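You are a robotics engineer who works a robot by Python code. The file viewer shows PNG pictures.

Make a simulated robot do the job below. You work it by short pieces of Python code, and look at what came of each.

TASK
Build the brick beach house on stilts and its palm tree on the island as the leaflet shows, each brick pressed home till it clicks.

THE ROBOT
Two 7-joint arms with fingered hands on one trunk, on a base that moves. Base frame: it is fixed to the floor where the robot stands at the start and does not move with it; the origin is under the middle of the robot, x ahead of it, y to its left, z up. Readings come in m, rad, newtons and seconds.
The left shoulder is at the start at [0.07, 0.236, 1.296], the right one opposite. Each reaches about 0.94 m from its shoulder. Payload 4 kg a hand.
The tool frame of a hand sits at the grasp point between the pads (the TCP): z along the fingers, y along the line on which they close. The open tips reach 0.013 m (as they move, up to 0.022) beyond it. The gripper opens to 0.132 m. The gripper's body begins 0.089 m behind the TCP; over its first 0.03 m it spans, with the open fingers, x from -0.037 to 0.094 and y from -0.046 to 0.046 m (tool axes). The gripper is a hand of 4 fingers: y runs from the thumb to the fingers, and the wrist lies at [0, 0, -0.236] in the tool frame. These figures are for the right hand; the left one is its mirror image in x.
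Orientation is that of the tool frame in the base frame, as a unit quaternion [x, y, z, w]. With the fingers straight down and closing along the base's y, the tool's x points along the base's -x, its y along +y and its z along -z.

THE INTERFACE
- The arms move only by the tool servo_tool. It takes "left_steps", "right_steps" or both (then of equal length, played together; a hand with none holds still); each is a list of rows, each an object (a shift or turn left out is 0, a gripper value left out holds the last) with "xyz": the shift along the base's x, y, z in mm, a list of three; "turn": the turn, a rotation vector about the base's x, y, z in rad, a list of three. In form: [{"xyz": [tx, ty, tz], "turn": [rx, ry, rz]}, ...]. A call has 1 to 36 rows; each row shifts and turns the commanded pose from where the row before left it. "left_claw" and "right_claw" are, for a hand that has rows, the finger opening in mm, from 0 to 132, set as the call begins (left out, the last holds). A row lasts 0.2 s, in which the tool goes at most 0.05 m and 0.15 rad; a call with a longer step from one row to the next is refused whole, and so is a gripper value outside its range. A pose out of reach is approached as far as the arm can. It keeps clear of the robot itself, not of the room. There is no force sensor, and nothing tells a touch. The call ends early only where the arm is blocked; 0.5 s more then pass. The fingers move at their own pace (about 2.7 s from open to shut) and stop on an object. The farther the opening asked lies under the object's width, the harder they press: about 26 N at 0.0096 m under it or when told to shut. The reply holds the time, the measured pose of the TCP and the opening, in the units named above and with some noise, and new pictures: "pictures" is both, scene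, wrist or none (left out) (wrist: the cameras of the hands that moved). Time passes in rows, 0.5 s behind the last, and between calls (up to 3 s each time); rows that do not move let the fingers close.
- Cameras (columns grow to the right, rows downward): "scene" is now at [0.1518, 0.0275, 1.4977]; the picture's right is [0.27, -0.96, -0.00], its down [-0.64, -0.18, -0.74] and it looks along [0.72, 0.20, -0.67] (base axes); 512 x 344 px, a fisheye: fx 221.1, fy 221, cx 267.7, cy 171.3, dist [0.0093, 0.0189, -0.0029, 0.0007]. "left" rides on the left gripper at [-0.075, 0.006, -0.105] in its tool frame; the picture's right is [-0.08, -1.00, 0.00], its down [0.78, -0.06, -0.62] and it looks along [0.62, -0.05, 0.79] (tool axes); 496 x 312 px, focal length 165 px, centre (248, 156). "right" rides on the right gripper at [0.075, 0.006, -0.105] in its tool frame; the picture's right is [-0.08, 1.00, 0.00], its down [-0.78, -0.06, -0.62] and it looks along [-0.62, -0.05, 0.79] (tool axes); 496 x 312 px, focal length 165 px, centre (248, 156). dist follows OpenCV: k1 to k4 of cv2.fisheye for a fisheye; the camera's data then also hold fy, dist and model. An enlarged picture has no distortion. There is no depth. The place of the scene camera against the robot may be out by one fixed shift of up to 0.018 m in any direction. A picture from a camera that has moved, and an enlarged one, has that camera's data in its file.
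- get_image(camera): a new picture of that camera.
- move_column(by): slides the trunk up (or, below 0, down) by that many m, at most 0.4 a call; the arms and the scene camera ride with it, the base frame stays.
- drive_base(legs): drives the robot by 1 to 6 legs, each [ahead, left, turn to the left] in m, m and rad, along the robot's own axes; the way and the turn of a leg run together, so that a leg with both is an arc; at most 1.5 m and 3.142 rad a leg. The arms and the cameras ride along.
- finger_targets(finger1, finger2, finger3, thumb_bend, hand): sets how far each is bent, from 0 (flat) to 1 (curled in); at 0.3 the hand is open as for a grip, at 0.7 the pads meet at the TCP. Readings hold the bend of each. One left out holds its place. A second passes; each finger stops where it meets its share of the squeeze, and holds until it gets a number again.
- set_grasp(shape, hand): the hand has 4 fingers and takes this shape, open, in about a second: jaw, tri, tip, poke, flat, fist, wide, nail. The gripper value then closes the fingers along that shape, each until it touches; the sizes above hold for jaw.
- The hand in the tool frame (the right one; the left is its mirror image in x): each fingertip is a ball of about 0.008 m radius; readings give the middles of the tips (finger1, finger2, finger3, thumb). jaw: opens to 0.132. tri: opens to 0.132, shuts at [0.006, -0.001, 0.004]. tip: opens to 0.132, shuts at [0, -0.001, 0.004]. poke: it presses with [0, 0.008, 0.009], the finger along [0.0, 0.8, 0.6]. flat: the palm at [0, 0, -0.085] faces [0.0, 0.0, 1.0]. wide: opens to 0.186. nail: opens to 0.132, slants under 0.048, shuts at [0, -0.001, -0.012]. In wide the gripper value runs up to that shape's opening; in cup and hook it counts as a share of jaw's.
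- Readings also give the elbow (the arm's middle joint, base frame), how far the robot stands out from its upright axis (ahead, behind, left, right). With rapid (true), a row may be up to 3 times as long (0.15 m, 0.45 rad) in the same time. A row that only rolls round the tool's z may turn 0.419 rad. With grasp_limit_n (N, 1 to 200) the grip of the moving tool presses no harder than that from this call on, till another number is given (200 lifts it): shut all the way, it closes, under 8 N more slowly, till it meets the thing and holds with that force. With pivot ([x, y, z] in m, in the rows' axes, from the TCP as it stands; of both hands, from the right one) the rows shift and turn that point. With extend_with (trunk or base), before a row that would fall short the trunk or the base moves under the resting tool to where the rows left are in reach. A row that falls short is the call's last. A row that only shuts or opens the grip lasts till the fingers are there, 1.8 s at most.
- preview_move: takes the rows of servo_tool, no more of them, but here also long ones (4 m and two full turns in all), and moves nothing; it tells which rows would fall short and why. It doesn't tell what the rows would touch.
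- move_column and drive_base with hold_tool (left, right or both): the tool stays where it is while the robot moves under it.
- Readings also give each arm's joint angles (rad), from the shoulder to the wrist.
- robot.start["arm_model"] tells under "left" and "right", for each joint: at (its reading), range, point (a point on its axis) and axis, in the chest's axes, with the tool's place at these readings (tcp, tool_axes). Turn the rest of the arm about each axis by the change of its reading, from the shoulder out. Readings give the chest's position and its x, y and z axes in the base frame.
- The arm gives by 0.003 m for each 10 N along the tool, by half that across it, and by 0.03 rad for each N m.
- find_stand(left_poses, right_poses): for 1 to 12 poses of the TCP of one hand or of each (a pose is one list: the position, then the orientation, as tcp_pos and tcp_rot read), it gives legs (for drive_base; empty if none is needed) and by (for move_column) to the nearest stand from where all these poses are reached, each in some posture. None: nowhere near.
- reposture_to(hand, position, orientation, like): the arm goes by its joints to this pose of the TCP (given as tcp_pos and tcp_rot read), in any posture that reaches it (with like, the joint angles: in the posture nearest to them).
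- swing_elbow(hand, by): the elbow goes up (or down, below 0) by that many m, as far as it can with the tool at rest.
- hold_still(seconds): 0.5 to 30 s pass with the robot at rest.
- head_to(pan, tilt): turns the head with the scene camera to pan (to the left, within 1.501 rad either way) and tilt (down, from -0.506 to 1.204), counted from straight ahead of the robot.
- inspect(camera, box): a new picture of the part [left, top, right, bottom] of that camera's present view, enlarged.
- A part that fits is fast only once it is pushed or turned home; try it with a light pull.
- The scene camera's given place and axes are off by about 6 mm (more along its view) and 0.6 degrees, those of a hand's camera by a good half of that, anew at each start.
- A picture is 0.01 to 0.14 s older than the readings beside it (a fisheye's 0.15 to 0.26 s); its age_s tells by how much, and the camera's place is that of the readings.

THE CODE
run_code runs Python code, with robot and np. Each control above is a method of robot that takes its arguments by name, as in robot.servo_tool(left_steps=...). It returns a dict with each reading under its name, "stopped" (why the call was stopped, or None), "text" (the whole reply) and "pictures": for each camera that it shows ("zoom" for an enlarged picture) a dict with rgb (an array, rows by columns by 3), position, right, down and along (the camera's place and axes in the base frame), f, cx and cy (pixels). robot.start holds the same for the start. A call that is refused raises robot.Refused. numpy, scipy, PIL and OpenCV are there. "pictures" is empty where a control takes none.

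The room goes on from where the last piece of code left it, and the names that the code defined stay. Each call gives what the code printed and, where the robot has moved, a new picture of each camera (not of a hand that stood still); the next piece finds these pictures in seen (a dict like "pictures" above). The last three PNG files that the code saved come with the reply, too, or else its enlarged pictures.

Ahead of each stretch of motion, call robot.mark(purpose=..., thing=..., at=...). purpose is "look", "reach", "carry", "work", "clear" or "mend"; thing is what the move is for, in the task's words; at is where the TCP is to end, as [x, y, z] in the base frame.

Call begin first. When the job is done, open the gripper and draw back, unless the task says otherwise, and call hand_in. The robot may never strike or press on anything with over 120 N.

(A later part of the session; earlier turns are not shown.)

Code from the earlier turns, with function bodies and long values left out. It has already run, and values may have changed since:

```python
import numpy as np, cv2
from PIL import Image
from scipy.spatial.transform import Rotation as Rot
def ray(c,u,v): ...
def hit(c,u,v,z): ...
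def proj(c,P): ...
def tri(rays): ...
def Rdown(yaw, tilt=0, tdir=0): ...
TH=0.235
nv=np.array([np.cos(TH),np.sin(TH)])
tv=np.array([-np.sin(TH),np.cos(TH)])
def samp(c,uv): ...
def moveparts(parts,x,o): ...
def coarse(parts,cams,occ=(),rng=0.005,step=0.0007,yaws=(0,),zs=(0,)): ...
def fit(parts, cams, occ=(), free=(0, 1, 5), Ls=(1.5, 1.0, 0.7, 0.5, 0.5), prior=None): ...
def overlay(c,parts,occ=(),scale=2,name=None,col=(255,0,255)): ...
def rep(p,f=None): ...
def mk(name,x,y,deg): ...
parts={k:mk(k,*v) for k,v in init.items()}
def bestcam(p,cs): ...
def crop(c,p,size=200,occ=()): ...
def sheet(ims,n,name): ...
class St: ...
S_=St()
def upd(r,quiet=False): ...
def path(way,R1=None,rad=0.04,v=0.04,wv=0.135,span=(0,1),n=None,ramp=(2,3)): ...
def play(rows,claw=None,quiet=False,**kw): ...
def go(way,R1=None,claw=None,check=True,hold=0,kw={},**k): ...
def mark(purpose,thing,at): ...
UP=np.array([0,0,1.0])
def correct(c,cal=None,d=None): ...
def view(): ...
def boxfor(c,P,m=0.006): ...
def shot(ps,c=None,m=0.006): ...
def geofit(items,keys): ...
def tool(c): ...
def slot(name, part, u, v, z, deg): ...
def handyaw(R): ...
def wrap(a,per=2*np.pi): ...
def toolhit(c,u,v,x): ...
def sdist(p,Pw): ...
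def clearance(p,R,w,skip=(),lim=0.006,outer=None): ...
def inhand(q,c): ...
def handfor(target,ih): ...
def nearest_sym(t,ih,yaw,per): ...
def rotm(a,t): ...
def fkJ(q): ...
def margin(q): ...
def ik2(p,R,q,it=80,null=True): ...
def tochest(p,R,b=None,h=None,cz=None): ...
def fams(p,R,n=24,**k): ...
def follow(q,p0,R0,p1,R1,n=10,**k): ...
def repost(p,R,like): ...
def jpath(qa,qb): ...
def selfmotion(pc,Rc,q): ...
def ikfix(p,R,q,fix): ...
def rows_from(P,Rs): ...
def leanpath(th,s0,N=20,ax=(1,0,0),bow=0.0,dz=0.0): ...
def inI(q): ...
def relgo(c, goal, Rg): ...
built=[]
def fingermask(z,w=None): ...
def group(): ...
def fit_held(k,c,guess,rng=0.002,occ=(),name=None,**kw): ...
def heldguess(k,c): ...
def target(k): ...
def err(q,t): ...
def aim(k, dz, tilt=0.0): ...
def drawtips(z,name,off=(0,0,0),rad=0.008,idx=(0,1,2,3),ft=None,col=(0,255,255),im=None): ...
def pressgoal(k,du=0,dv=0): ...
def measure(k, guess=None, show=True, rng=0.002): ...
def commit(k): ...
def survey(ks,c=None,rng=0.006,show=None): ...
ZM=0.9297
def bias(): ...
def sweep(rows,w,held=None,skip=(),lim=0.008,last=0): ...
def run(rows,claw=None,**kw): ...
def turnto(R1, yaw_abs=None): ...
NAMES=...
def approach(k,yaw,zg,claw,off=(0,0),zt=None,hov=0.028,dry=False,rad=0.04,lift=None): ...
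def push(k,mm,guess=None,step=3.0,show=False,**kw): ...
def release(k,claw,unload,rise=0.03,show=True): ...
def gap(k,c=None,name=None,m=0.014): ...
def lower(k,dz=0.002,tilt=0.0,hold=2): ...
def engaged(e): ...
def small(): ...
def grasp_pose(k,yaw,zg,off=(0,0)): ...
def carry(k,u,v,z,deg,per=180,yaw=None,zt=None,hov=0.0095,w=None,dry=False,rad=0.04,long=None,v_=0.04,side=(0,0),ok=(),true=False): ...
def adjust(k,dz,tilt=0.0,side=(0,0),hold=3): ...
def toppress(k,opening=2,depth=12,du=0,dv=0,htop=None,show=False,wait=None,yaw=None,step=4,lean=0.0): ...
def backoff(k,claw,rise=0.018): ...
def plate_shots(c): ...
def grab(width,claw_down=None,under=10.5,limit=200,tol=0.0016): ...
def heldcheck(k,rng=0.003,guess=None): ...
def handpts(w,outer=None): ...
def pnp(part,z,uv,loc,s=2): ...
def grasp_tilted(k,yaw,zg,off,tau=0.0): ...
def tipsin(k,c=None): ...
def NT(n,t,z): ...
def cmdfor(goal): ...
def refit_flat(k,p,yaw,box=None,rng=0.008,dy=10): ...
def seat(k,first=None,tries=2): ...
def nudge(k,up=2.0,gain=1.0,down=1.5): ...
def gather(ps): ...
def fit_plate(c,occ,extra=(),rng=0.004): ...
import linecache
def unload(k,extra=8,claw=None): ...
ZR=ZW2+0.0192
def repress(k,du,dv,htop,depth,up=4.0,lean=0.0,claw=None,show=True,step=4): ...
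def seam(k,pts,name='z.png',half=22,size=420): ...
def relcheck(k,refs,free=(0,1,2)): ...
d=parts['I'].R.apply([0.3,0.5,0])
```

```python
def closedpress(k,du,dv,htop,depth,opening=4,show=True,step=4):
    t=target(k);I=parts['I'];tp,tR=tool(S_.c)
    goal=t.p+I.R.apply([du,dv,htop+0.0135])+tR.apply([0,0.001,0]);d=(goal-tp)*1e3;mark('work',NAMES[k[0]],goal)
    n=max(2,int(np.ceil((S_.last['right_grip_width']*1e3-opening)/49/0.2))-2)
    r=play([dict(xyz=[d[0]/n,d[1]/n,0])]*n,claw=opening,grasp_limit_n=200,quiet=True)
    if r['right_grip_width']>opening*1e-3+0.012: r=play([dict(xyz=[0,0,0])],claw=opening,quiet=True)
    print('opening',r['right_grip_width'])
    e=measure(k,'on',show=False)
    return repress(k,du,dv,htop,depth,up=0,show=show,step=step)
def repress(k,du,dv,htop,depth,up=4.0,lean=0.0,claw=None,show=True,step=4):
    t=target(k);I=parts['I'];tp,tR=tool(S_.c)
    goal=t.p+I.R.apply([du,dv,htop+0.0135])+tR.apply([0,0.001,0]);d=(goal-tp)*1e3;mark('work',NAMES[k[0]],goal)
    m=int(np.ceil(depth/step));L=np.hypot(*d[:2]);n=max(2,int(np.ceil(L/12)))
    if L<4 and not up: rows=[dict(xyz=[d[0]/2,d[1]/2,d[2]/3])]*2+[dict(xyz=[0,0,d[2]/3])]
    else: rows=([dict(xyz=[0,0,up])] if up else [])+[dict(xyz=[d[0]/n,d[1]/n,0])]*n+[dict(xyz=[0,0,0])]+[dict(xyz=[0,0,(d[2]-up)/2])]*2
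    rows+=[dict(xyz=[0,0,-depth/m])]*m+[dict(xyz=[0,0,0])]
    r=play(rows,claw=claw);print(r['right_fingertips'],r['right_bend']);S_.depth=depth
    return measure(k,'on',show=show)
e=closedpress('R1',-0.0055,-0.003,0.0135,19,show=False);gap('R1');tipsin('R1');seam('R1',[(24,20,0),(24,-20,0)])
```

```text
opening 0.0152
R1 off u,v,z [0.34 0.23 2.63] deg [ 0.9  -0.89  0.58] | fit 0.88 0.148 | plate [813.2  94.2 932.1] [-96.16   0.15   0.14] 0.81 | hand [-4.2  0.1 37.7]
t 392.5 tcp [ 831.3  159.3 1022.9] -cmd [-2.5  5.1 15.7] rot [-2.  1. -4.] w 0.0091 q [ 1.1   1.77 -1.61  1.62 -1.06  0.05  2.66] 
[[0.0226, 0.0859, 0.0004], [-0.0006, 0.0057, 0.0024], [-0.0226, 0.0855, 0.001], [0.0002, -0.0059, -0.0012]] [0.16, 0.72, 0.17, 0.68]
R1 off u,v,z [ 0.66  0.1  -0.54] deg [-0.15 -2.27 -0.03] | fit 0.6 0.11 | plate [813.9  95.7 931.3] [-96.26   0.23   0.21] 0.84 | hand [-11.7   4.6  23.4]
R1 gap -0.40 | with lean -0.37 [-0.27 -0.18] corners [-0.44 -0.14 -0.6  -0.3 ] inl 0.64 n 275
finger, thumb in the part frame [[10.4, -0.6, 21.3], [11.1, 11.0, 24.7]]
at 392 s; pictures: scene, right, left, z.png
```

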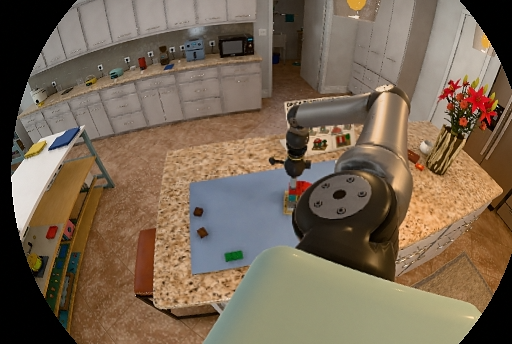

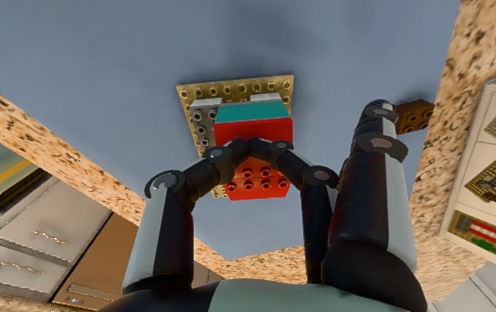

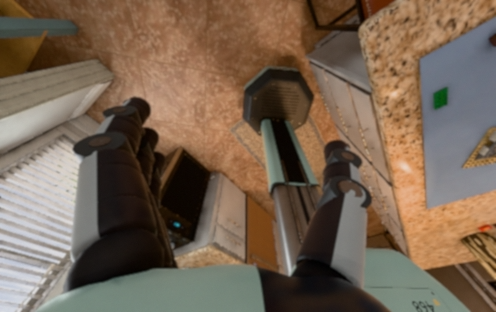

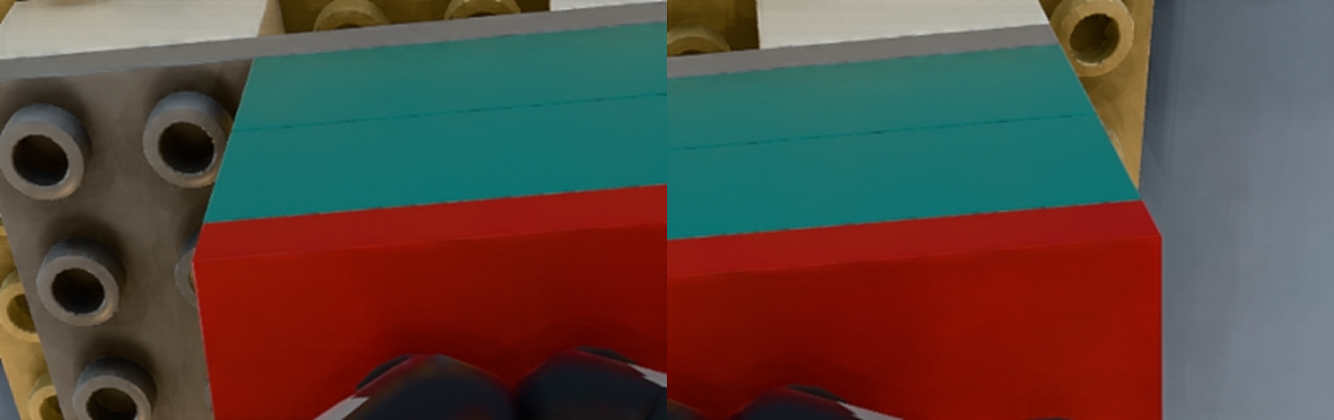

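```python
c=view();t=target('R1');z=fingermask(shot([t,parts['R2']],c,0.002))
def crest(z):
    out=[]
    for k,t in (('R1',slot('R1',parts['R1'],2.5,5,ZR,180)),('R2',slot('R2',parts['R2'],5.5,5,ZR,0))):
        q=t.copy();oth=[g for g in group() if g.name!=k]+([target('R1')] if k=='R2' and 'R1' not in built else [])
        f=fit([q],[z],oth,free=(0,1,2),prior=[.002]*6,Ls=(1.5,0.8,0.5,0.4));print(k,np.round(err(q,t)[0],2),f['inl'],f['n']);out.append(q)
    return out
u=proj(c,t.w(np.array([[-24,0,19.2]])*1e-3))[0]
z=robot.inspect(camera='right',box=[int(u[0]-42),int(u[1]-26),int(u[0]+42),int(u[1]+27)])['pictures']['zoom']
Image.fromarray(cv2.resize(z['rgb'],None,fx=2,fy=2,interpolation=cv2.INTER_CUBIC)).save('z.png')
```

```text
at 392 s; pictures: z.png
```

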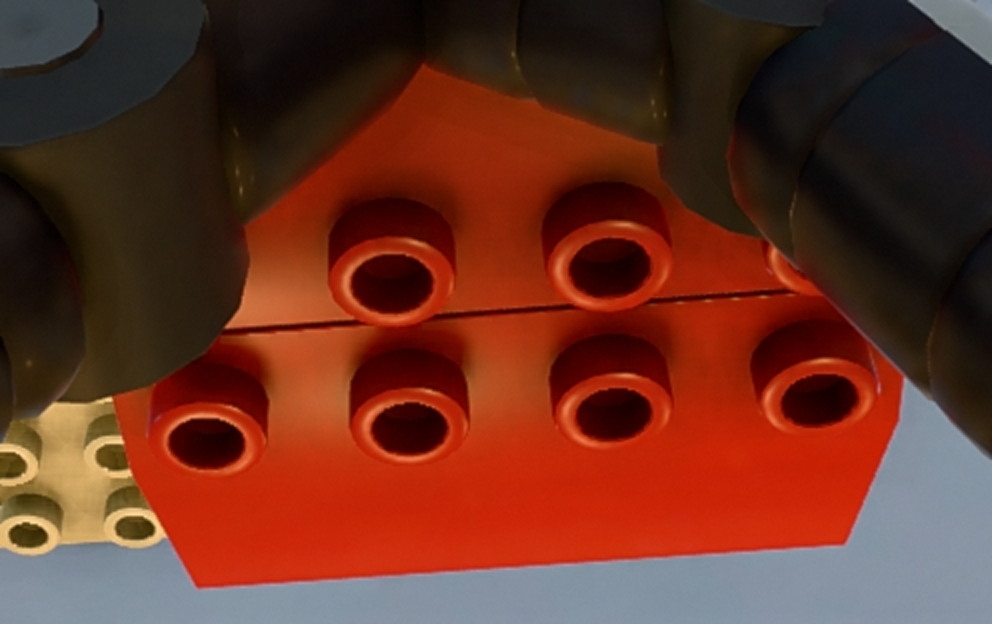

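```python
unload('R1',22,claw=3)
e=measure('R1','seat',show=True);gap('R1');commit('R1');gap('R2',c=S_.c);gap('T2',c=S_.c);
```

```text
R1 off u,v,z [ 0.43  0.22 -1.05] deg [-0.03 -1.83  0.01] | fit 0.92 0.072 | plate [813.3  93.9 930.1] [-96.15   0.09   0.14] 0.82 | hand [-7.3 -1.  49.7]
R1 gap -0.77 | with lean -0.46 [-0.28 -0.83] corners [-0.27  0.04 -0.97 -0.66] inl 0.74 n 144
R2 gap -0.82 | with lean -0.70 [-0.22  0.56] corners [-0.34 -0.6  -0.81 -1.06] inl 0.59 n 220
T2 gap 0.05 | with lean 0.38 [-0.06 -0.27] corners [0.49 0.34 0.43 0.28] inl 0.7 n 104
at 394 s; pictures: scene, right, left, m.png
```

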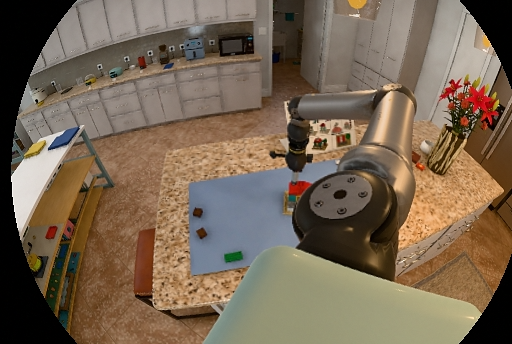

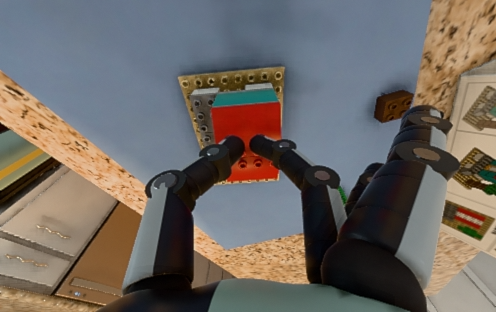

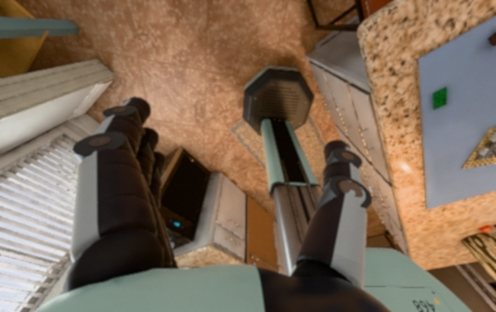

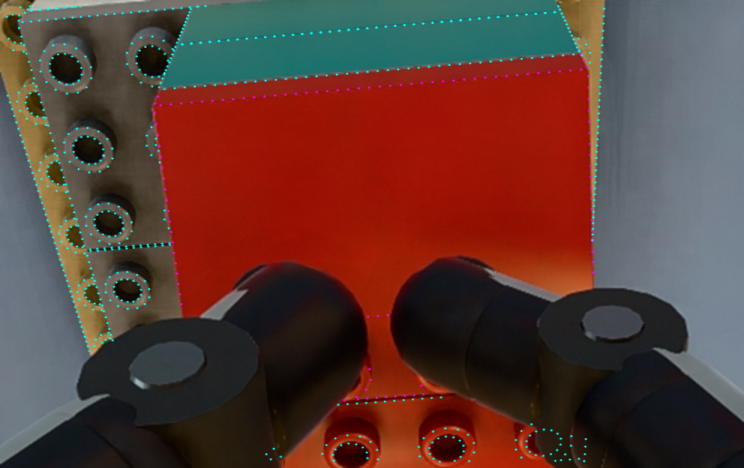

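```python
c0=robot.start['pictures']['scene'];c1=robot.get_image(camera='scene')['pictures']['scene'];c2=view()
print(c0['position'],c1['position'])
a=cv2.resize(c0['rgb'],None,fx=2.5,fy=2.5,interpolation=cv2.INTER_CUBIC);Image.fromarray(a).save('a.png')
z1=robot.inspect(camera='scene',box=[262,80,382,170])['pictures']['zoom'];Image.fromarray(cv2.resize(z1['rgb'],None,fx=2,fy=2,interpolation=cv2.INTER_CUBIC)).save('b.png');print(z1['rgb'].shape)
Image.fromarray(cv2.resize(c2['rgb'],None,fx=2.5,fy=2.5,interpolation=cv2.INTER_CUBIC)).save('c.png')
```

```text
[0.1518 0.0275 1.4977] [0.2435 0.2505 1.653 ]
(512, 512, 3)
at 394 s; pictures: a.png, b.png, c.png
```

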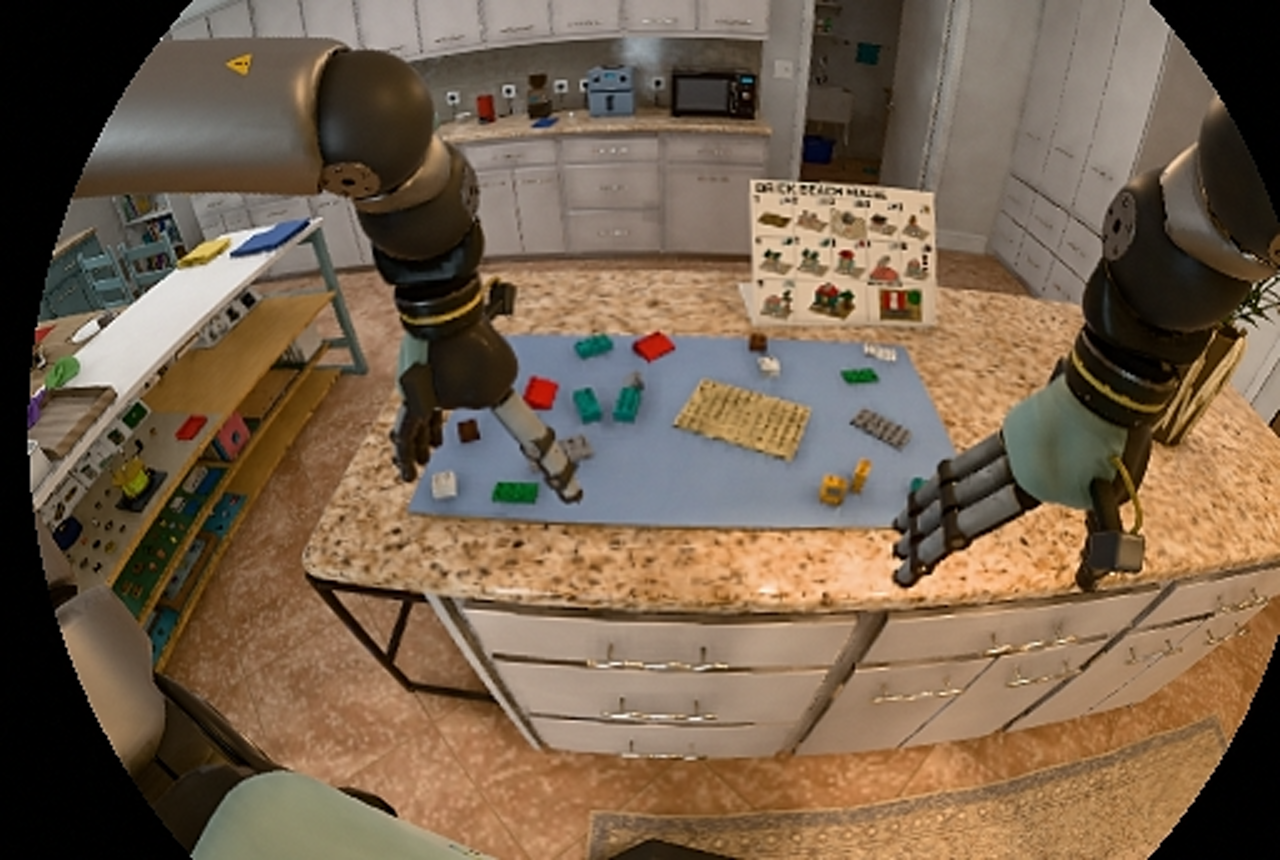

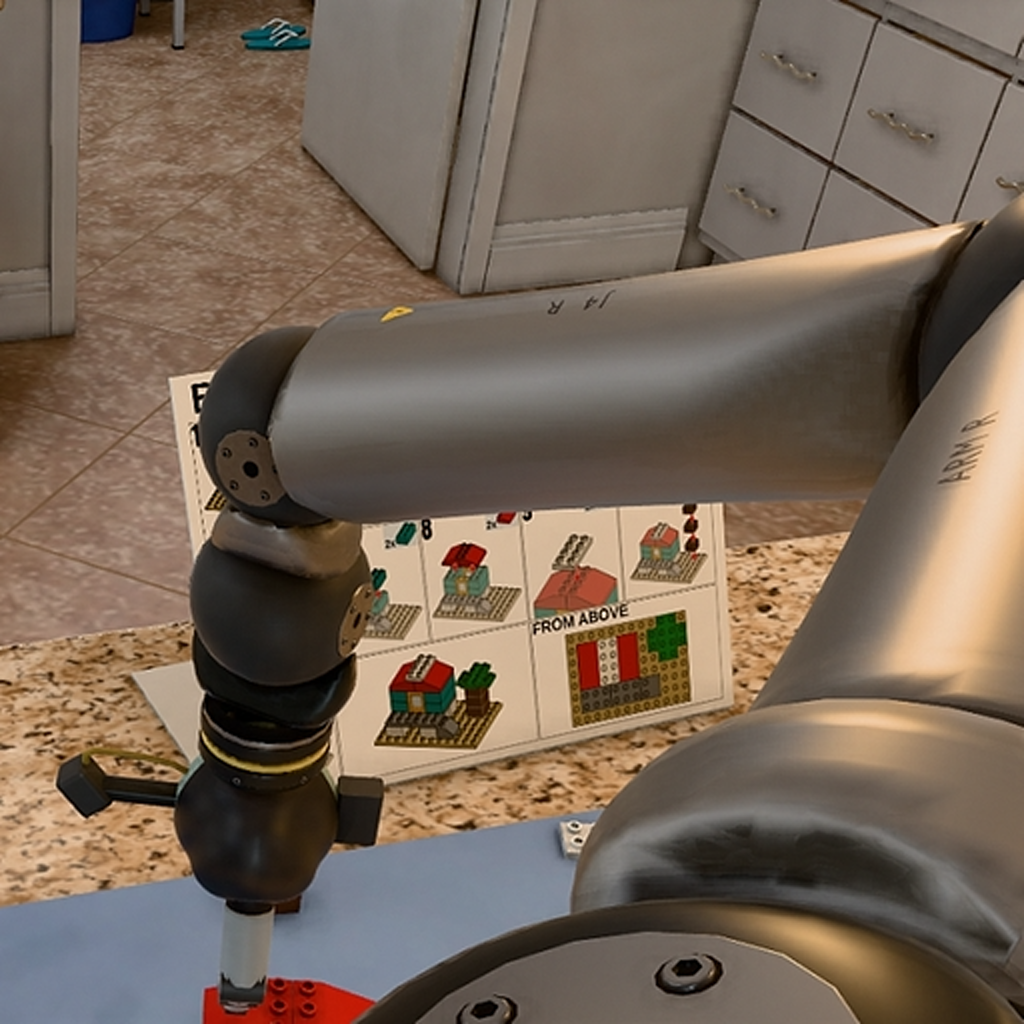

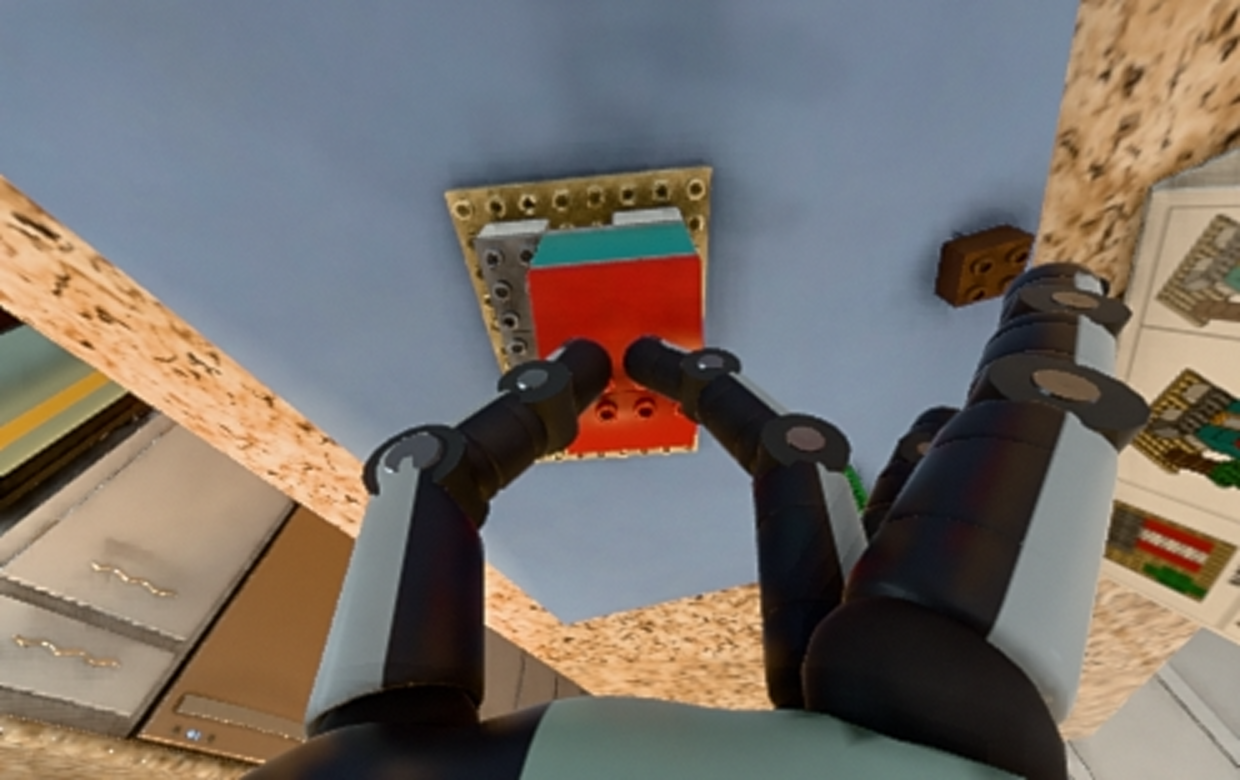

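```python
def nt(p): return np.round([p[:2]@nv,p[:2]@tv,p[2]],3)
ZC=ZM-0.008
print('BL',nt(hit(c0,754/2.5,326/2.5,ZC)),'BR',nt(hit(c0,934/2.5,327/2.5,ZC)),nt(hit(z1,733/2,710/2,ZC)),'BL hand',nt(hit(c2,1150/2.5,187/2.5,ZC)))
p,e_=tri([ray(c0,751/2.5,179/2.5),ray(z1,168/2,377/2)]);print('TL',nt(p),e_)
for k in ['P','B1','G1','B2','B3','G2','I']: print(k,nt(parts[k].p),round(np.degrees(parts[k].yaw-TH),1))
print(nt(hit(z1,560/2,822/2,ZM+0.006)))
ks=[k for k in linecache.cache if k.startswith('code')]
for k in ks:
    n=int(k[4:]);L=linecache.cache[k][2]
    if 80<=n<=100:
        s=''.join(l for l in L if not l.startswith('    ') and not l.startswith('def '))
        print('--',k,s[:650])
```

```text
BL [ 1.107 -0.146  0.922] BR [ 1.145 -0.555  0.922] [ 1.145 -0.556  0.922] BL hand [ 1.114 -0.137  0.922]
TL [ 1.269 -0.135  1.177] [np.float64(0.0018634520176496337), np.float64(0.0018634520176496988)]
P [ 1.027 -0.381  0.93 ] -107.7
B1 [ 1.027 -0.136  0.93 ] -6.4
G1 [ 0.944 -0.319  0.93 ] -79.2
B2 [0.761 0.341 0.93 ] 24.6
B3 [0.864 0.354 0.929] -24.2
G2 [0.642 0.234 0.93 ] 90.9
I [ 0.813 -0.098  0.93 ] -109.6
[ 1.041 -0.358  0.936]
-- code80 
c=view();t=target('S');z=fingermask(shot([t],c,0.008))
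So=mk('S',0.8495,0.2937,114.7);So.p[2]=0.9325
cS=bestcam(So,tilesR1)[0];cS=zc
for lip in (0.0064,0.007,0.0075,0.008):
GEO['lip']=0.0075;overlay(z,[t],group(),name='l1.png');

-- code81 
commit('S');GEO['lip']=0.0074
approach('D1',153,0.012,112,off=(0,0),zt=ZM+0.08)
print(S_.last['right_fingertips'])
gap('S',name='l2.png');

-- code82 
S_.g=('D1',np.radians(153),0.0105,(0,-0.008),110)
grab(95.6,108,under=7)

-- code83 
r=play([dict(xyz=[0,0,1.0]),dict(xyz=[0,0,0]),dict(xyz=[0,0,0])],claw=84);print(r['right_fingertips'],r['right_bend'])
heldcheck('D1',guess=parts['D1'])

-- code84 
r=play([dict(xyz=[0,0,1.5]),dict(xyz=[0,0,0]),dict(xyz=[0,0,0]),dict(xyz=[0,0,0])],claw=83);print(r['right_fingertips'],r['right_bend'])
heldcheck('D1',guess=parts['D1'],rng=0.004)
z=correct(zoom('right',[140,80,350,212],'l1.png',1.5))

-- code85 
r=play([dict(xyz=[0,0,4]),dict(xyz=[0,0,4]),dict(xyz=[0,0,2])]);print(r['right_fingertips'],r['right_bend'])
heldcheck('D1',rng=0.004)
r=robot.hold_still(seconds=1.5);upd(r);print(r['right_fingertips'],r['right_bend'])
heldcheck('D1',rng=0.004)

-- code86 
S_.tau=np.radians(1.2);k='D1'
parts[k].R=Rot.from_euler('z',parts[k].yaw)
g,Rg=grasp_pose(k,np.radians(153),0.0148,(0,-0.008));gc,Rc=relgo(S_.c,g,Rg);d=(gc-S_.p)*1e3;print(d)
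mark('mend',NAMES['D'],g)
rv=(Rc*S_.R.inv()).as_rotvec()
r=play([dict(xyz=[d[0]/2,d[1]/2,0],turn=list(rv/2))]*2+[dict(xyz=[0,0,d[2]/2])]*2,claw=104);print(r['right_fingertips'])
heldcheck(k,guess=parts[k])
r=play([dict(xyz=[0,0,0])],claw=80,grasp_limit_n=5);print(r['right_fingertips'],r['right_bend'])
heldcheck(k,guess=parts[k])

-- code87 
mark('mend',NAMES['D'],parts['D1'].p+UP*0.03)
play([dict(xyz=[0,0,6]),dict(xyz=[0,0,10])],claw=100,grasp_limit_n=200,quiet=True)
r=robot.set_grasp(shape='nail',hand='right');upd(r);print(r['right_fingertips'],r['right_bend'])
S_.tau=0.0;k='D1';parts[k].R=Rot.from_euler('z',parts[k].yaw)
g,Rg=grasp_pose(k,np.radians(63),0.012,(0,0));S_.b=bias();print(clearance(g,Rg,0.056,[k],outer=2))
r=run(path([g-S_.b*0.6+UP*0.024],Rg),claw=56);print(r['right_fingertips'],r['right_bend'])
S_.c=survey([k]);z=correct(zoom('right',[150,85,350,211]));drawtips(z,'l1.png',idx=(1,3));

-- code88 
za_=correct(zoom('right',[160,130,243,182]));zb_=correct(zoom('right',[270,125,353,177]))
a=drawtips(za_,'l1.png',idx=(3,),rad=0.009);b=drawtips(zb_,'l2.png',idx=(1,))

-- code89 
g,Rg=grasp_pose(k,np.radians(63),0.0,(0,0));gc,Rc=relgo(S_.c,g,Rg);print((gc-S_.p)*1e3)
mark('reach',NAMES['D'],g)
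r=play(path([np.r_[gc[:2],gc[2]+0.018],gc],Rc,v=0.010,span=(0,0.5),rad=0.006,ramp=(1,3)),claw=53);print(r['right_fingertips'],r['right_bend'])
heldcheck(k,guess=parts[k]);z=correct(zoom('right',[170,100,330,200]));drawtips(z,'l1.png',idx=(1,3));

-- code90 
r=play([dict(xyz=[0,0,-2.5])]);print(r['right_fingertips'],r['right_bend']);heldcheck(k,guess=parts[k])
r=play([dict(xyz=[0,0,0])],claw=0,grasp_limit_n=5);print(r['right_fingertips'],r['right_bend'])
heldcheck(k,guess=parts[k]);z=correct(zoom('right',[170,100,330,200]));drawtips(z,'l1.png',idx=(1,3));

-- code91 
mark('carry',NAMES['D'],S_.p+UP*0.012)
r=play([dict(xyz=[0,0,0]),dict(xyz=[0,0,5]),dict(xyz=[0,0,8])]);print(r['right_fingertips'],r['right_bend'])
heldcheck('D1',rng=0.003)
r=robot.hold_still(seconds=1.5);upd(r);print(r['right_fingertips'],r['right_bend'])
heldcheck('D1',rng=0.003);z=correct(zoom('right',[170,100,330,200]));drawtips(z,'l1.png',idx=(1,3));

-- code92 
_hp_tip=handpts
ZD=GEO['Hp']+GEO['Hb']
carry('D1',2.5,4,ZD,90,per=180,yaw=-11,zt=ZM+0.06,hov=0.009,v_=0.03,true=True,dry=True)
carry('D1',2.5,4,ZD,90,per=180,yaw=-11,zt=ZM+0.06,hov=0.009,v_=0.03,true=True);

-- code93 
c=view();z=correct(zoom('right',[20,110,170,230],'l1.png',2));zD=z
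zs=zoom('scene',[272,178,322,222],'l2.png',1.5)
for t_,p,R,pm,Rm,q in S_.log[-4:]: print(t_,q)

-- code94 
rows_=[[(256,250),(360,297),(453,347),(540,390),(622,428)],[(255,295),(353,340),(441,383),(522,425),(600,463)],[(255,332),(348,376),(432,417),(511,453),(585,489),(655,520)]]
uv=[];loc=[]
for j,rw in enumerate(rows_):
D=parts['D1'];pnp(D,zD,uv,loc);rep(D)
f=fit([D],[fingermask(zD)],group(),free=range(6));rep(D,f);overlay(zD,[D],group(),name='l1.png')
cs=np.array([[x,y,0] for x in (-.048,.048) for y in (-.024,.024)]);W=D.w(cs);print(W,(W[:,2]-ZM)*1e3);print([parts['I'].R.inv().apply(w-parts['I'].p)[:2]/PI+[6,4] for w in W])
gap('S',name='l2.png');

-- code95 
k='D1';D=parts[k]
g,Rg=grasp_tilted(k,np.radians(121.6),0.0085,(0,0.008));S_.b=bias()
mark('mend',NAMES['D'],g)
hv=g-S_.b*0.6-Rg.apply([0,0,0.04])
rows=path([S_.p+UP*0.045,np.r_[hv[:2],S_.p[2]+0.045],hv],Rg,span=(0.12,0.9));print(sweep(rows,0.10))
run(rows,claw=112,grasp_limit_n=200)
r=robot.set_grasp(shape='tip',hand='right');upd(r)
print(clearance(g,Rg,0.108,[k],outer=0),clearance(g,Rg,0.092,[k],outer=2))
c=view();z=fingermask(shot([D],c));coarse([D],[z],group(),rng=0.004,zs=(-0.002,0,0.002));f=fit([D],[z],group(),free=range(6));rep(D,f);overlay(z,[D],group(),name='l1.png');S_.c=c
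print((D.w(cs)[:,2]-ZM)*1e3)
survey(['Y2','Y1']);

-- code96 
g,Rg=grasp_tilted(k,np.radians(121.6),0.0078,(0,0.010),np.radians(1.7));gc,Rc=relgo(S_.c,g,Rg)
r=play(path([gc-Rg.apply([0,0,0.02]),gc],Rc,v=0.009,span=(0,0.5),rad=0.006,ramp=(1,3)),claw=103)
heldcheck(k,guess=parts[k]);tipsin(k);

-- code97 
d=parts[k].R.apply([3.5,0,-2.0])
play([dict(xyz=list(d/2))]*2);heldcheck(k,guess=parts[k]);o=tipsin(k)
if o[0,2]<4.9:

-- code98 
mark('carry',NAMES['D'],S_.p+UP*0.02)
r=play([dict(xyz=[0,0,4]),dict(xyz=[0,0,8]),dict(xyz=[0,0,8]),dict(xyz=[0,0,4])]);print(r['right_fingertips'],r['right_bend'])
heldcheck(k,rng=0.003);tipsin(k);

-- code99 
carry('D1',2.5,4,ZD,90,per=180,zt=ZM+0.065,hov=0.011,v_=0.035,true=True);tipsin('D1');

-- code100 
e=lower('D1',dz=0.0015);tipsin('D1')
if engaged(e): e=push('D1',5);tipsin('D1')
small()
at 394 s; pictures: none, as the robot has not moved
```

```python
q0=np.array(S_.last['right_joint angles']);print(q0,S_.last['chest position'],S_.last['robot x, y, heading'])
def reachtest(p,yaw,n,t,h,cz,q=None):
    b=(n*nv+t*tv)[:2];pc,Rc=tochest(p,Rdown(np.radians(yaw)),b=b,h=h,cz=cz)
    q,e,C=ik2(pc,Rc,np.array([1.25,1.0,-1.95,0.5,-1.1,0.5,-0.3]) if q is None else q,it=120);return q,e
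Pp=np.r_[parts['P'].p[:2],ZM-0.002]
for h in (1.112,1.3,1.5):
  for cz in (1.453,1.38,1.30):
    s=''
    for t in (-0.15,-0.22,-0.29):
        tt=t-(0.245*np.sin(h-TH-1.296)-0.245*np.sin(1.112-TH-1.296))
        q,e=reachtest(Pp,86,0.165,tt,h,cz);q2,e2=reachtest(Pp+np.r_[nv[:2],0]*0.012,86,0.165,tt,h,cz);s+=' | t %.2f e %.1f/%.1f q4 %.2f m %.2f'%(tt,e*1e3,e2*1e3,q[3],margin(np.r_[q[:3],1,q[4:6],0]))
    print(h,cz,s)
print(robot.find_stand(right_poses=[list(map(float,np.r_[Pp,Rdown(np.radians(86)).as_quat()]))])['text'])
```

```text
[ 1.115  1.815 -1.541  1.658 -1.147  0.052  2.656] [0.1213, 0.2058, 1.4521] [0.1189, 0.2051, 1.112]
1.112 1.453  | t -0.15 e 24.6/45.9 q4 0.23 m 0.00 | t -0.22 e 0.0/60.7 q4 0.22 m 0.04 | t -0.29 e 0.0/76.4 q4 0.21 m 0.02
1.112 1.38  | t -0.15 e 0.0/0.0 q4 0.28 m 0.14 | t -0.22 e 0.0/0.0 q4 0.35 m 0.23 | t -0.29 e 0.0/0.0 q4 0.37 m 0.24
1.112 1.3  | t -0.15 e 0.0/25.1 q4 0.30 m 0.10 | t -0.22 e 0.0/0.0 q4 0.45 m 0.24 | t -0.29 e 0.0/0.0 q4 0.51 m 0.24
1.3 1.453  | t -0.19 e 0.0/1.6 q4 0.35 m 0.34 | t -0.26 e 0.0/0.0 q4 0.40 m 0.37 | t -0.33 e 0.0/0.0 q4 0.38 m 0.33
1.3 1.38  | t -0.19 e 0.0/0.0 q4 0.46 m 0.44 | t -0.26 e 0.0/0.0 q4 0.55 m 0.43 | t -0.33 e 0.0/0.0 q4 0.57 m 0.41
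1.3 1.3  | t -0.19 e 0.0/0.0 q4 0.47 m 0.19 | t -0.26 e 0.0/0.0 q4 0.64 m 0.18 | t -0.33 e 0.0/0.0 q4 0.69 m 0.20
1.5 1.453  | t -0.24 e 0.0/0.0 q4 0.55 m 0.70 | t -0.31 e 0.0/0.0 q4 0.56 m 0.65 | t -0.38 e 0.0/0.0 q4 0.52 m 0.56
1.5 1.38  | t -0.24 e 0.0/0.0 q4 0.73 m 0.77 | t -0.31 e 0.0/0.0 q4 0.69 m 0.51 | t -0.38 e 0.0/0.0 q4 0.68 m 0.44
1.5 1.3  | t -0.24 e 0.0/0.0 q4 0.96 m 0.74 | t -0.31 e 0.0/0.0 q4 1.02 m 0.72 | t -0.38 e 0.0/0.0 q4 0.71 m 0.13
legs: [[-0.375, -0.3, 0.0], [0.0, 0.0, 0.262]]
by: -0.3
at 394 s; pictures: scene
```

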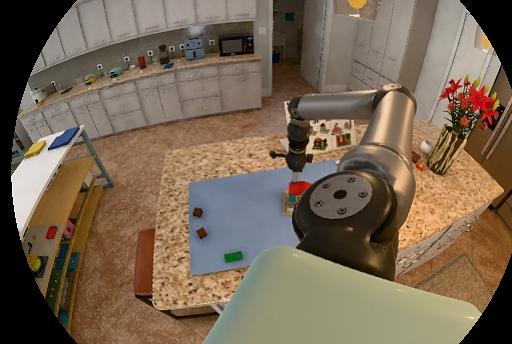

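```python
def chain(poses,n,t,h,cz=1.452,q=None,start=None):
    b=(n*nv+t*tv)[:2];q=q0.copy() if q is None else q
    pc,Rc=fkJ(q)[:2];Rb=Rot.from_euler('z',h);p=Rb.apply(pc)+np.r_[b,cz];y=np.degrees(handyaw(Rb*Rot.from_matrix(Rc)))
    if start is not None: y=y+360*np.round((start-y)/360)
    print('stand',n,t,h,'hand at',nt(p),round(y,1))
    for name,p1,y1 in poses:
        N=max(8,int(abs(y1-y)/10));mg=9;em=0
        for s in np.linspace(0,1,N+1):
            pc,Rc=tochest(p+(p1-p)*s,Rdown(np.radians(y+(y1-y)*s)),b=b,h=h,cz=cz);q,e,C=ik2(pc,Rc,q,it=25);mg=min(mg,margin(np.r_[q[:3],1,q[4:]]));em=max(em,e)
        print('  %-8s'%name,np.round(q,2),'margin %.2f err %.1f'%(mg,em*1e3),'elbow',nt(Rb.apply(C[3])+np.r_[b,cz]));p,y=p1,y1
    return q
ridge=slot('P',parts['P'],4,5,0.0896,90).p;palm=slot('B1',parts['B1'],10,6,0.0064,0).p
ps=[('Phov',Pp+UP*0.12,86),('P',Pp,86),('Pedge',NT(1.0,-0.46,ZM+0.007),86),('up',Pp+UP*0.13,60),('ridge',ridge+UP*0.03,-6),('ridge0',ridge,-6),('B1up',parts['B1'].p+UP*0.12,60),('B1',parts['B1'].p+UP*0.016,97),('palm',palm+UP*0.016,84),('G1',parts['G1'].p,114),('Gedge',NT(0.94,-0.46,ZM+0.007),104)]
for h,t in ((1.5,-0.25),(1.45,-0.22),(1.38,-0.22)): chain(ps,0.165,t,h,start=-80)
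```

```text
stand 0.165 -0.25 1.5 hand at [ 0.88  -0.196  1.051] -74.3
  Phov     [-0.16  1.79 -1.17  0.96 -0.34  0.81 -0.17] margin 0.32 err 0.0 elbow [ 0.745 -0.343  1.498]
  P        [-1.15  1.66  0.02  0.78 -0.01  0.79  0.08] margin 0.00 err 252.3 elbow [ 0.752 -0.322  1.436]
  Pedge    [-0.33  1.51 -1.27  0.71  0.04  0.8   0.01] margin 0.00 err 252.1 elbow [ 0.737 -0.369  1.401]
  up       [-0.1   1.81 -1.2   0.97 -0.38  0.81  0.26] margin 0.75 err 0.0 elbow [ 0.744 -0.345  1.505]
  ridge    [-0.49  1.93 -0.2   1.72 -0.83  0.22  1.89] margin 0.63 err 0.0 elbow [ 0.747 -0.279  1.54 ]
  ridge0   [-0.64  1.89 -0.08  1.68 -0.81  0.18  1.88] margin 0.51 err 0.0 elbow [ 0.752 -0.273  1.518]
  B1up     [-1.06  2.06 -0.24  0.98 -0.32  0.81  0.7 ] margin 0.09 err 0.0 elbow [ 0.752 -0.208  1.502]
  B1       [-1.15  2.04 -0.04  0.84 -0.05  0.77  0.24] margin 0.00 err 215.8 elbow [ 0.753 -0.203  1.487]
  palm     [-0.25  1.75 -0.67  1.74 -0.65  0.05  0.18] margin 0.00 err 171.1 elbow [ 0.75  -0.328  1.489]
  G1       [-0.14  1.68 -1.08  1.23 -0.39  0.43 -0.6 ] margin 0.80 err 0.0 elbow [ 0.747 -0.347  1.46 ]
  Gedge    [-0.12  1.67 -1.62  1.11  0.19  0.56 -0.22] margin 0.86 err 0.0 elbow [ 0.742 -0.364  1.457]
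stand 0.165 -0.22 1.45 hand at [ 0.882 -0.201  1.051] -77.1
  Phov     [-0.26  1.78 -1.04  0.92 -0.39  0.82 -0.24] margin 0.32 err 0.0 elbow [ 0.743 -0.335  1.491]
  P        [-1.15  1.68 -0.    0.76 -0.02  0.81  0.04] margin 0.00 err 233.3 elbow [ 0.749 -0.317  1.438]
  Pedge    [-0.18  1.48 -1.3   0.64 -0.14  0.83 -0.18] margin 0.00 err 265.0 elbow [ 0.73  -0.362  1.389]
  up       [-0.13  1.77 -1.07  0.91 -0.54  0.8   0.1 ] margin 0.79 err 0.0 elbow [ 0.741 -0.341  1.493]
  ridge    [-0.49  1.93 -0.19  1.74 -0.84  0.2   1.86] margin 0.63 err 0.0 elbow [ 0.745 -0.277  1.541]
  ridge0   [-0.65  1.89 -0.07  1.7  -0.81  0.16  1.85] margin 0.50 err 0.0 elbow [ 0.75  -0.271  1.519]
  B1up     [-1.06  2.07 -0.23  0.99 -0.33  0.8   0.67] margin 0.09 err 0.0 elbow [ 0.752 -0.201  1.504]
  B1       [-1.15  2.06 -0.04  0.86 -0.06  0.76  0.21] margin 0.00 err 210.8 elbow [ 0.753 -0.196  1.49 ]
  palm     [-0.26  1.75 -0.65  1.74 -0.65  0.04  0.14] margin 0.00 err 172.0 elbow [ 0.745 -0.327  1.489]
  G1       [-0.15  1.66 -1.02  1.21 -0.44  0.42 -0.68] margin 0.80 err 0.0 elbow [ 0.742 -0.345  1.455]
  Gedge    [-0.11  1.66 -1.58  1.07  0.14  0.59 -0.29] margin 0.87 err 0.0 elbow [ 0.736 -0.361  1.452]
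stand 0.165 -0.22 1.38 hand at [ 0.881 -0.252  1.051] -81.1
  Phov     [-0.59  1.78 -0.58  0.89 -0.56  0.79 -0.35] margin 0.32 err 0.0 elbow [ 0.742 -0.35   1.485]
  P        [-1.15  1.76 -0.15  0.81 -0.08  0.8   0.01] margin 0.00 err 224.2 elbow [ 0.747 -0.337  1.448]
  Pedge    [-1.15  1.65 -0.02  0.8  -0.05  0.77 -0.08] margin 0.00 err 250.0 elbow [ 0.738 -0.367  1.434]
  up       [-0.51  1.79 -0.61  0.89 -0.63  0.78  0.05] margin 0.00 err 178.6 elbow [ 0.741 -0.353  1.489]
  ridge    [-0.72  2.02  0.04  1.71 -0.8   0.23  1.9 ] margin 0.43 err 0.0 elbow [ 0.743 -0.274  1.544]
  ridge0   [-0.85  2.06  0.04  1.68 -0.68  0.23  1.94] margin 0.30 err 0.0 elbow [ 0.746 -0.252  1.537]
  B1up     [-1.15  2.18 -0.18  0.97 -0.24  0.82  0.76] margin 0.00 err 5.1 elbow [ 0.748 -0.203  1.503]
  B1       [-1.15  2.15 -0.04  0.86 -0.05  0.76  0.24] margin 0.00 err 219.2 elbow [ 0.749 -0.207  1.501]
  palm     [-0.49  1.59 -0.17  1.69 -0.91 -0.06  0.02] margin 0.00 err 203.4 elbow [ 0.735 -0.374  1.44 ]
  G1       [-0.21  1.58 -0.69  1.16 -0.72  0.33 -0.88] margin 0.54 err 0.0 elbow [ 0.732 -0.382  1.43 ]
  Gedge    [-0.13  1.67 -1.33  1.1  -0.13  0.57 -0.48] margin 0.75 err 0.0 elbow [ 0.728 -0.394  1.456]
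at 394 s; pictures: none, as the robot has not moved
```

```python
def vprev(poses,n,t,h,dz=0.0,y0=None,full=False):
    L=S_.last;b0=np.array(L['robot x, y, heading'][:2]);h0=L['robot x, y, heading'][2];b=(n*nv+t*tv)[:2]
    p=np.array(L['right_tcp_pos']);y=np.degrees(handyaw(Rot.from_quat(L['right_tcp_rot'])))
    if y0 is not None: y+=360*np.round((y0-y)/360)
    rows=[];names=[]
    for name,p1,y1 in poses:
        p2=np.r_[b0,0]+Rot.from_euler('z',h0-h).apply(p1-np.r_[b,0])+UP*dz;y2=y1+np.degrees(h0-h)
        m=int(np.ceil(max(abs(y2-y)/120,1e-6)))
        for i in range(m): rows.append(dict(xyz=list(map(float,(p2-p)*1e3/m)),turn=[0,0,float(np.radians(y2-y)/m)]));names.append(name)
        p,y=p2,y2
    r=robot.preview_move(right_steps=rows);t_=r['text']
    print((n,t,h,dz),t_ if full else t_.split('\n')[0][:330]);return names
ps=[('Phov',Pp+UP*0.10,86),('P',Pp,86),('Pedge',NT(1.0,-0.46,ZM+0.007),86),('up',Pp+UP*0.13,60),('ridge',ridge+UP*0.03,-6),('ridge0',ridge,-6),('r',ridge+UP*0.03,-6),('B1up',parts['B1'].p+UP*0.10,97),('B1',parts['B1'].p+UP*0.016,97),('B1up',parts['B1'].p+UP*0.10,97),('palm',palm+UP*0.016,84)]
print(vprev(ps,0.165,-0.25,1.5,y0=-96,full=True))
for h,t,dz in ((1.4,-0.25,0),(1.3,-0.25,0),(1.3,-0.22,0.05),(1.25,-0.22,0.07),(1.2,-0.2,0.08),(1.112,-0.2,0.08),(1.112,-0.2,0.15)): vprev(ps,0.165,t,h,dz,y0=-96)
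```

```text
(0.165, -0.25, 1.5, 0.0) every row is in reach
right fingertips at the last pose, as now bent (base frame): [[0.677, 0.212, 0.967], [0.77, 0.189, 0.948], [0.702, 0.251, 0.964], [0.788, 0.179, 0.95]]
['Phov', 'Phov', 'P', 'Pedge', 'up', 'ridge', 'ridge0', 'r', 'B1up', 'B1', 'B1up', 'palm']
(0.165, -0.25, 1.4, 0) every row is in reach
(0.165, -0.25, 1.3, 0) right hand would fall short: row 10 (row 10: joint 3 at its end (1 is at the shoulder); short by 0.011 m and 0.0 rad; another posture of the arm reaches the last pose; with extend_with the robot looks for a place from which the rows are in reach)
(0.165, -0.22, 1.3, 0.05) every row is in reach
(0.165, -0.22, 1.25, 0.07) every row is in reach
(0.165, -0.2, 1.2, 0.08) every row is in reach
(0.165, -0.2, 1.112, 0.08) right hand would fall short: row 9, 10, 11 (row 9: joint 3 at its end (1 is at the shoulder); short by 0.004 m and 0.035 rad; another posture of the arm reaches the last pose; with extend_with the robot looks for a place from which the rows are in reach)
(0.165, -0.2, 1.112, 0.15) right hand would fall short: row 10 (row 10: joint 1, 2 at its end (1 is at the shoulder); short by 0.041 m and 0.0 rad; another posture of the arm reaches the last pose; with extend_with the robot looks for a place from which the rows are in reach)
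at 394 s; pictures: scene
```

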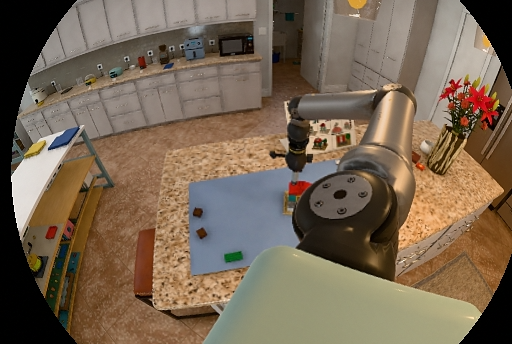

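```python
ps2=ps+[('u',palm+UP*0.09,84),('G1',parts['G1'].p,114),('Gedge',NT(0.94,-0.46,ZM+0.007),104)]
for h in (1.38,1.45,1.52):
    for t in (-0.18,-0.24):
        for n in (0.165,0.145): vprev(ps2,n,t,h,0,y0=-96)
```

```text
(0.165, -0.18, 1.38, 0) right hand would fall short: row 6, 10, 11 (row 6: joint 4, 5 at its end (1 is at the shoulder); short by 0.331 m and 1.065 rad; another posture of the arm reaches the last pose; with extend_with the robot looks for a place from which the rows are in reach)
(0.145, -0.18, 1.38, 0) right hand would fall short: row 3, 4 (row 3: the arm is stretched; short by 0.039 m and 0.0 rad; another posture of the arm reaches the last pose; with extend_with the robot looks for a place from which the rows are in reach)
(0.165, -0.24, 1.38, 0) every row is in reach
(0.145, -0.24, 1.38, 0) right hand would fall short: row 3, 10 (row 3: the arm is stretched; short by 0.008 m and 0.0 rad; another posture of the arm reaches the last pose; with extend_with the robot looks for a place from which the rows are in reach)
(0.165, -0.18, 1.45, 0) right hand would fall short: row 10, 11 (row 10: joint 1 at its end (1 is at the shoulder); short by 0.069 m and 0.0 rad; another posture of the arm reaches the last pose; with extend_with the robot looks for a place from which the rows are in reach)
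(0.145, -0.18, 1.45, 0) right hand would fall short: row 3, 4, 5 (row 3: the arm is stretched; short by 0.047 m and 0.0 rad; another posture of the arm reaches the last pose; with extend_with the robot looks for a place from which the rows are in reach)
(0.165, -0.24, 1.45, 0) every row is in reach
(0.145, -0.24, 1.45, 0) right hand would fall short: row 3 (row 3: the arm is stretched; short by 0.011 m and 0.0 rad; another posture of the arm reaches the last pose; with extend_with the robot looks for a place from which the rows are in reach)
(0.165, -0.18, 1.52, 0) right hand would fall short: row 3, 4, 10, 11 (row 3: the arm is stretched; short by 0.011 m and 0.0 rad; another posture of the arm reaches the last pose; with extend_with the robot looks for a place from which the rows are in reach)
(0.145, -0.18, 1.52, 0) right hand would fall short: row 3, 4, 5, 10, 11 (row 3: the arm is stretched; short by 0.056 m and 0.0 rad; another posture of the arm reaches the last pose; with extend_with the robot looks for a place from which the rows are in reach)
(0.165, -0.24, 1.52, 0) right hand would fall short: row 13, 14 (row 13: joint 6 at its end (1 is at the shoulder); short by 0.032 m and 0.0 rad; another posture of the arm reaches the last pose; with extend_with the robot looks for a place from which the rows are in reach)
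(0.145, -0.24, 1.52, 0) right hand would fall short: row 3, 4, 9, 10, 11 (row 3: the arm is stretched; short by 0.018 m and 0.0 rad; another posture of the arm reaches the last pose; with extend_with the robot looks for a place from which the rows are in reach)
at 394 s; pictures: scene
```

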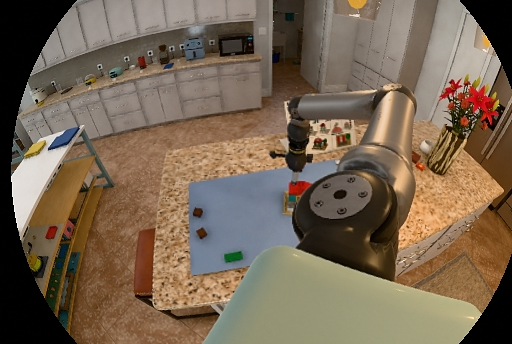

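```python
import io,contextlib
def vq(*a,**k):
    s=io.StringIO()
    with contextlib.redirect_stdout(s): vprev(*a,**k)
    s=s.getvalue();return 'OK' if 'every row' in s else s.split('fall short: ')[1][:62]
for dz in (0.05,0.09):
  for h in (1.25,1.35,1.45):
    for t in (-0.23,-0.28):
        print(dz,h,t,[vq(ps2,n,t,h,dz,y0=-96) for n in (0.17,0.145)])
```

```text
0.05 1.25 -0.23 ['OK', 'row 9, 10, 11, 12, 13, 14, 15 (row 9: joint 3 at its end (1 is']
0.05 1.25 -0.28 ['row 10, 11 (row 10: joint 3 at its end (1 is at the shoulder);', 'row 9, 10, 11 (row 9: joint 3 at its end (1 is at the shoulder']
0.05 1.35 -0.23 ['OK', 'row 11 (row 11: joint 3 at its end (1 is at the shoulder); sho']
0.05 1.35 -0.28 ['OK', 'row 6, 7, 8, 9, 10, 11 (row 6: joint 4, 5 at its end (1 is at ']
0.05 1.45 -0.23 ['OK', 'row 6, 7, 8, 9 (row 6: joint 4, 5 at its end (1 is at the shou']
0.05 1.45 -0.28 ['OK', 'row 6, 7, 8, 9, 11 (row 6: joint 4, 5 at its end (1 is at the ']
0.09 1.25 -0.23 ['row 10, 11 (row 10: joint 1 at its end (1 is at the shoulder);', 'row 5, 9, 10, 11 (row 5: joint 3 at its end (1 is at the shoul']
0.09 1.25 -0.28 ['row 10, 11 (row 10: joint 3 at its end (1 is at the shoulder);', 'row 9, 10, 11 (row 9: joint 3 at its end (1 is at the shoulder']
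0.09 1.35 -0.23 ['row 10 (row 10: joint 1 at its end (1 is at the shoulder); sho', 'row 5, 6, 7, 8, 9, 11 (row 5: joint 3 at its end (1 is at the ']
0.09 1.35 -0.28 ['row 10, 11 (row 10: joint 1 at its end (1 is at the shoulder);', 'row 6, 9, 10, 11 (row 6: joint 3, 5 at its end (1 is at the sh']
0.09 1.45 -0.23 ['OK', 'row 10 (row 10: joint 1 at its end (1 is at the shoulder); sho']
0.09 1.45 -0.28 ['row 10 (row 10: joint 1 at its end (1 is at the shoulder); sho', 'row 10, 11 (row 10: joint 1 at its end (1 is at the shoulder);']
at 394 s; pictures: scene
```

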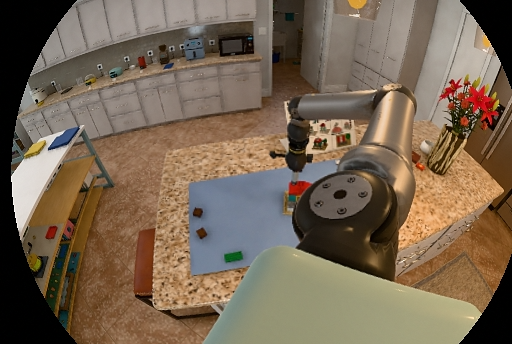

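```python
zl=robot.inspect(camera='left',box=[215,40,405,160])['pictures']['zoom'];print(zl['rgb'].shape)
Image.fromarray(cv2.resize(zl['rgb'],None,fx=2.5,fy=2.5,interpolation=cv2.INTER_CUBIC)).save('a.png')
print(robot.start['stands out'],robot.start['robot x, y, heading'])
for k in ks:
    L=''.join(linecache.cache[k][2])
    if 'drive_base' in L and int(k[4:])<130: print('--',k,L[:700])
```

```text
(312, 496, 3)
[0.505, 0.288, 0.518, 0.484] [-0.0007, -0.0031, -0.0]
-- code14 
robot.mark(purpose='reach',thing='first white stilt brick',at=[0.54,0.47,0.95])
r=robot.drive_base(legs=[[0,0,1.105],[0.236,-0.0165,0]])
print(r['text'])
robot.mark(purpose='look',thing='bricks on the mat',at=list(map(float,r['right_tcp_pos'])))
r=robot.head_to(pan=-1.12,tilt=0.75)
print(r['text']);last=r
at 394 s; pictures: a.png
```

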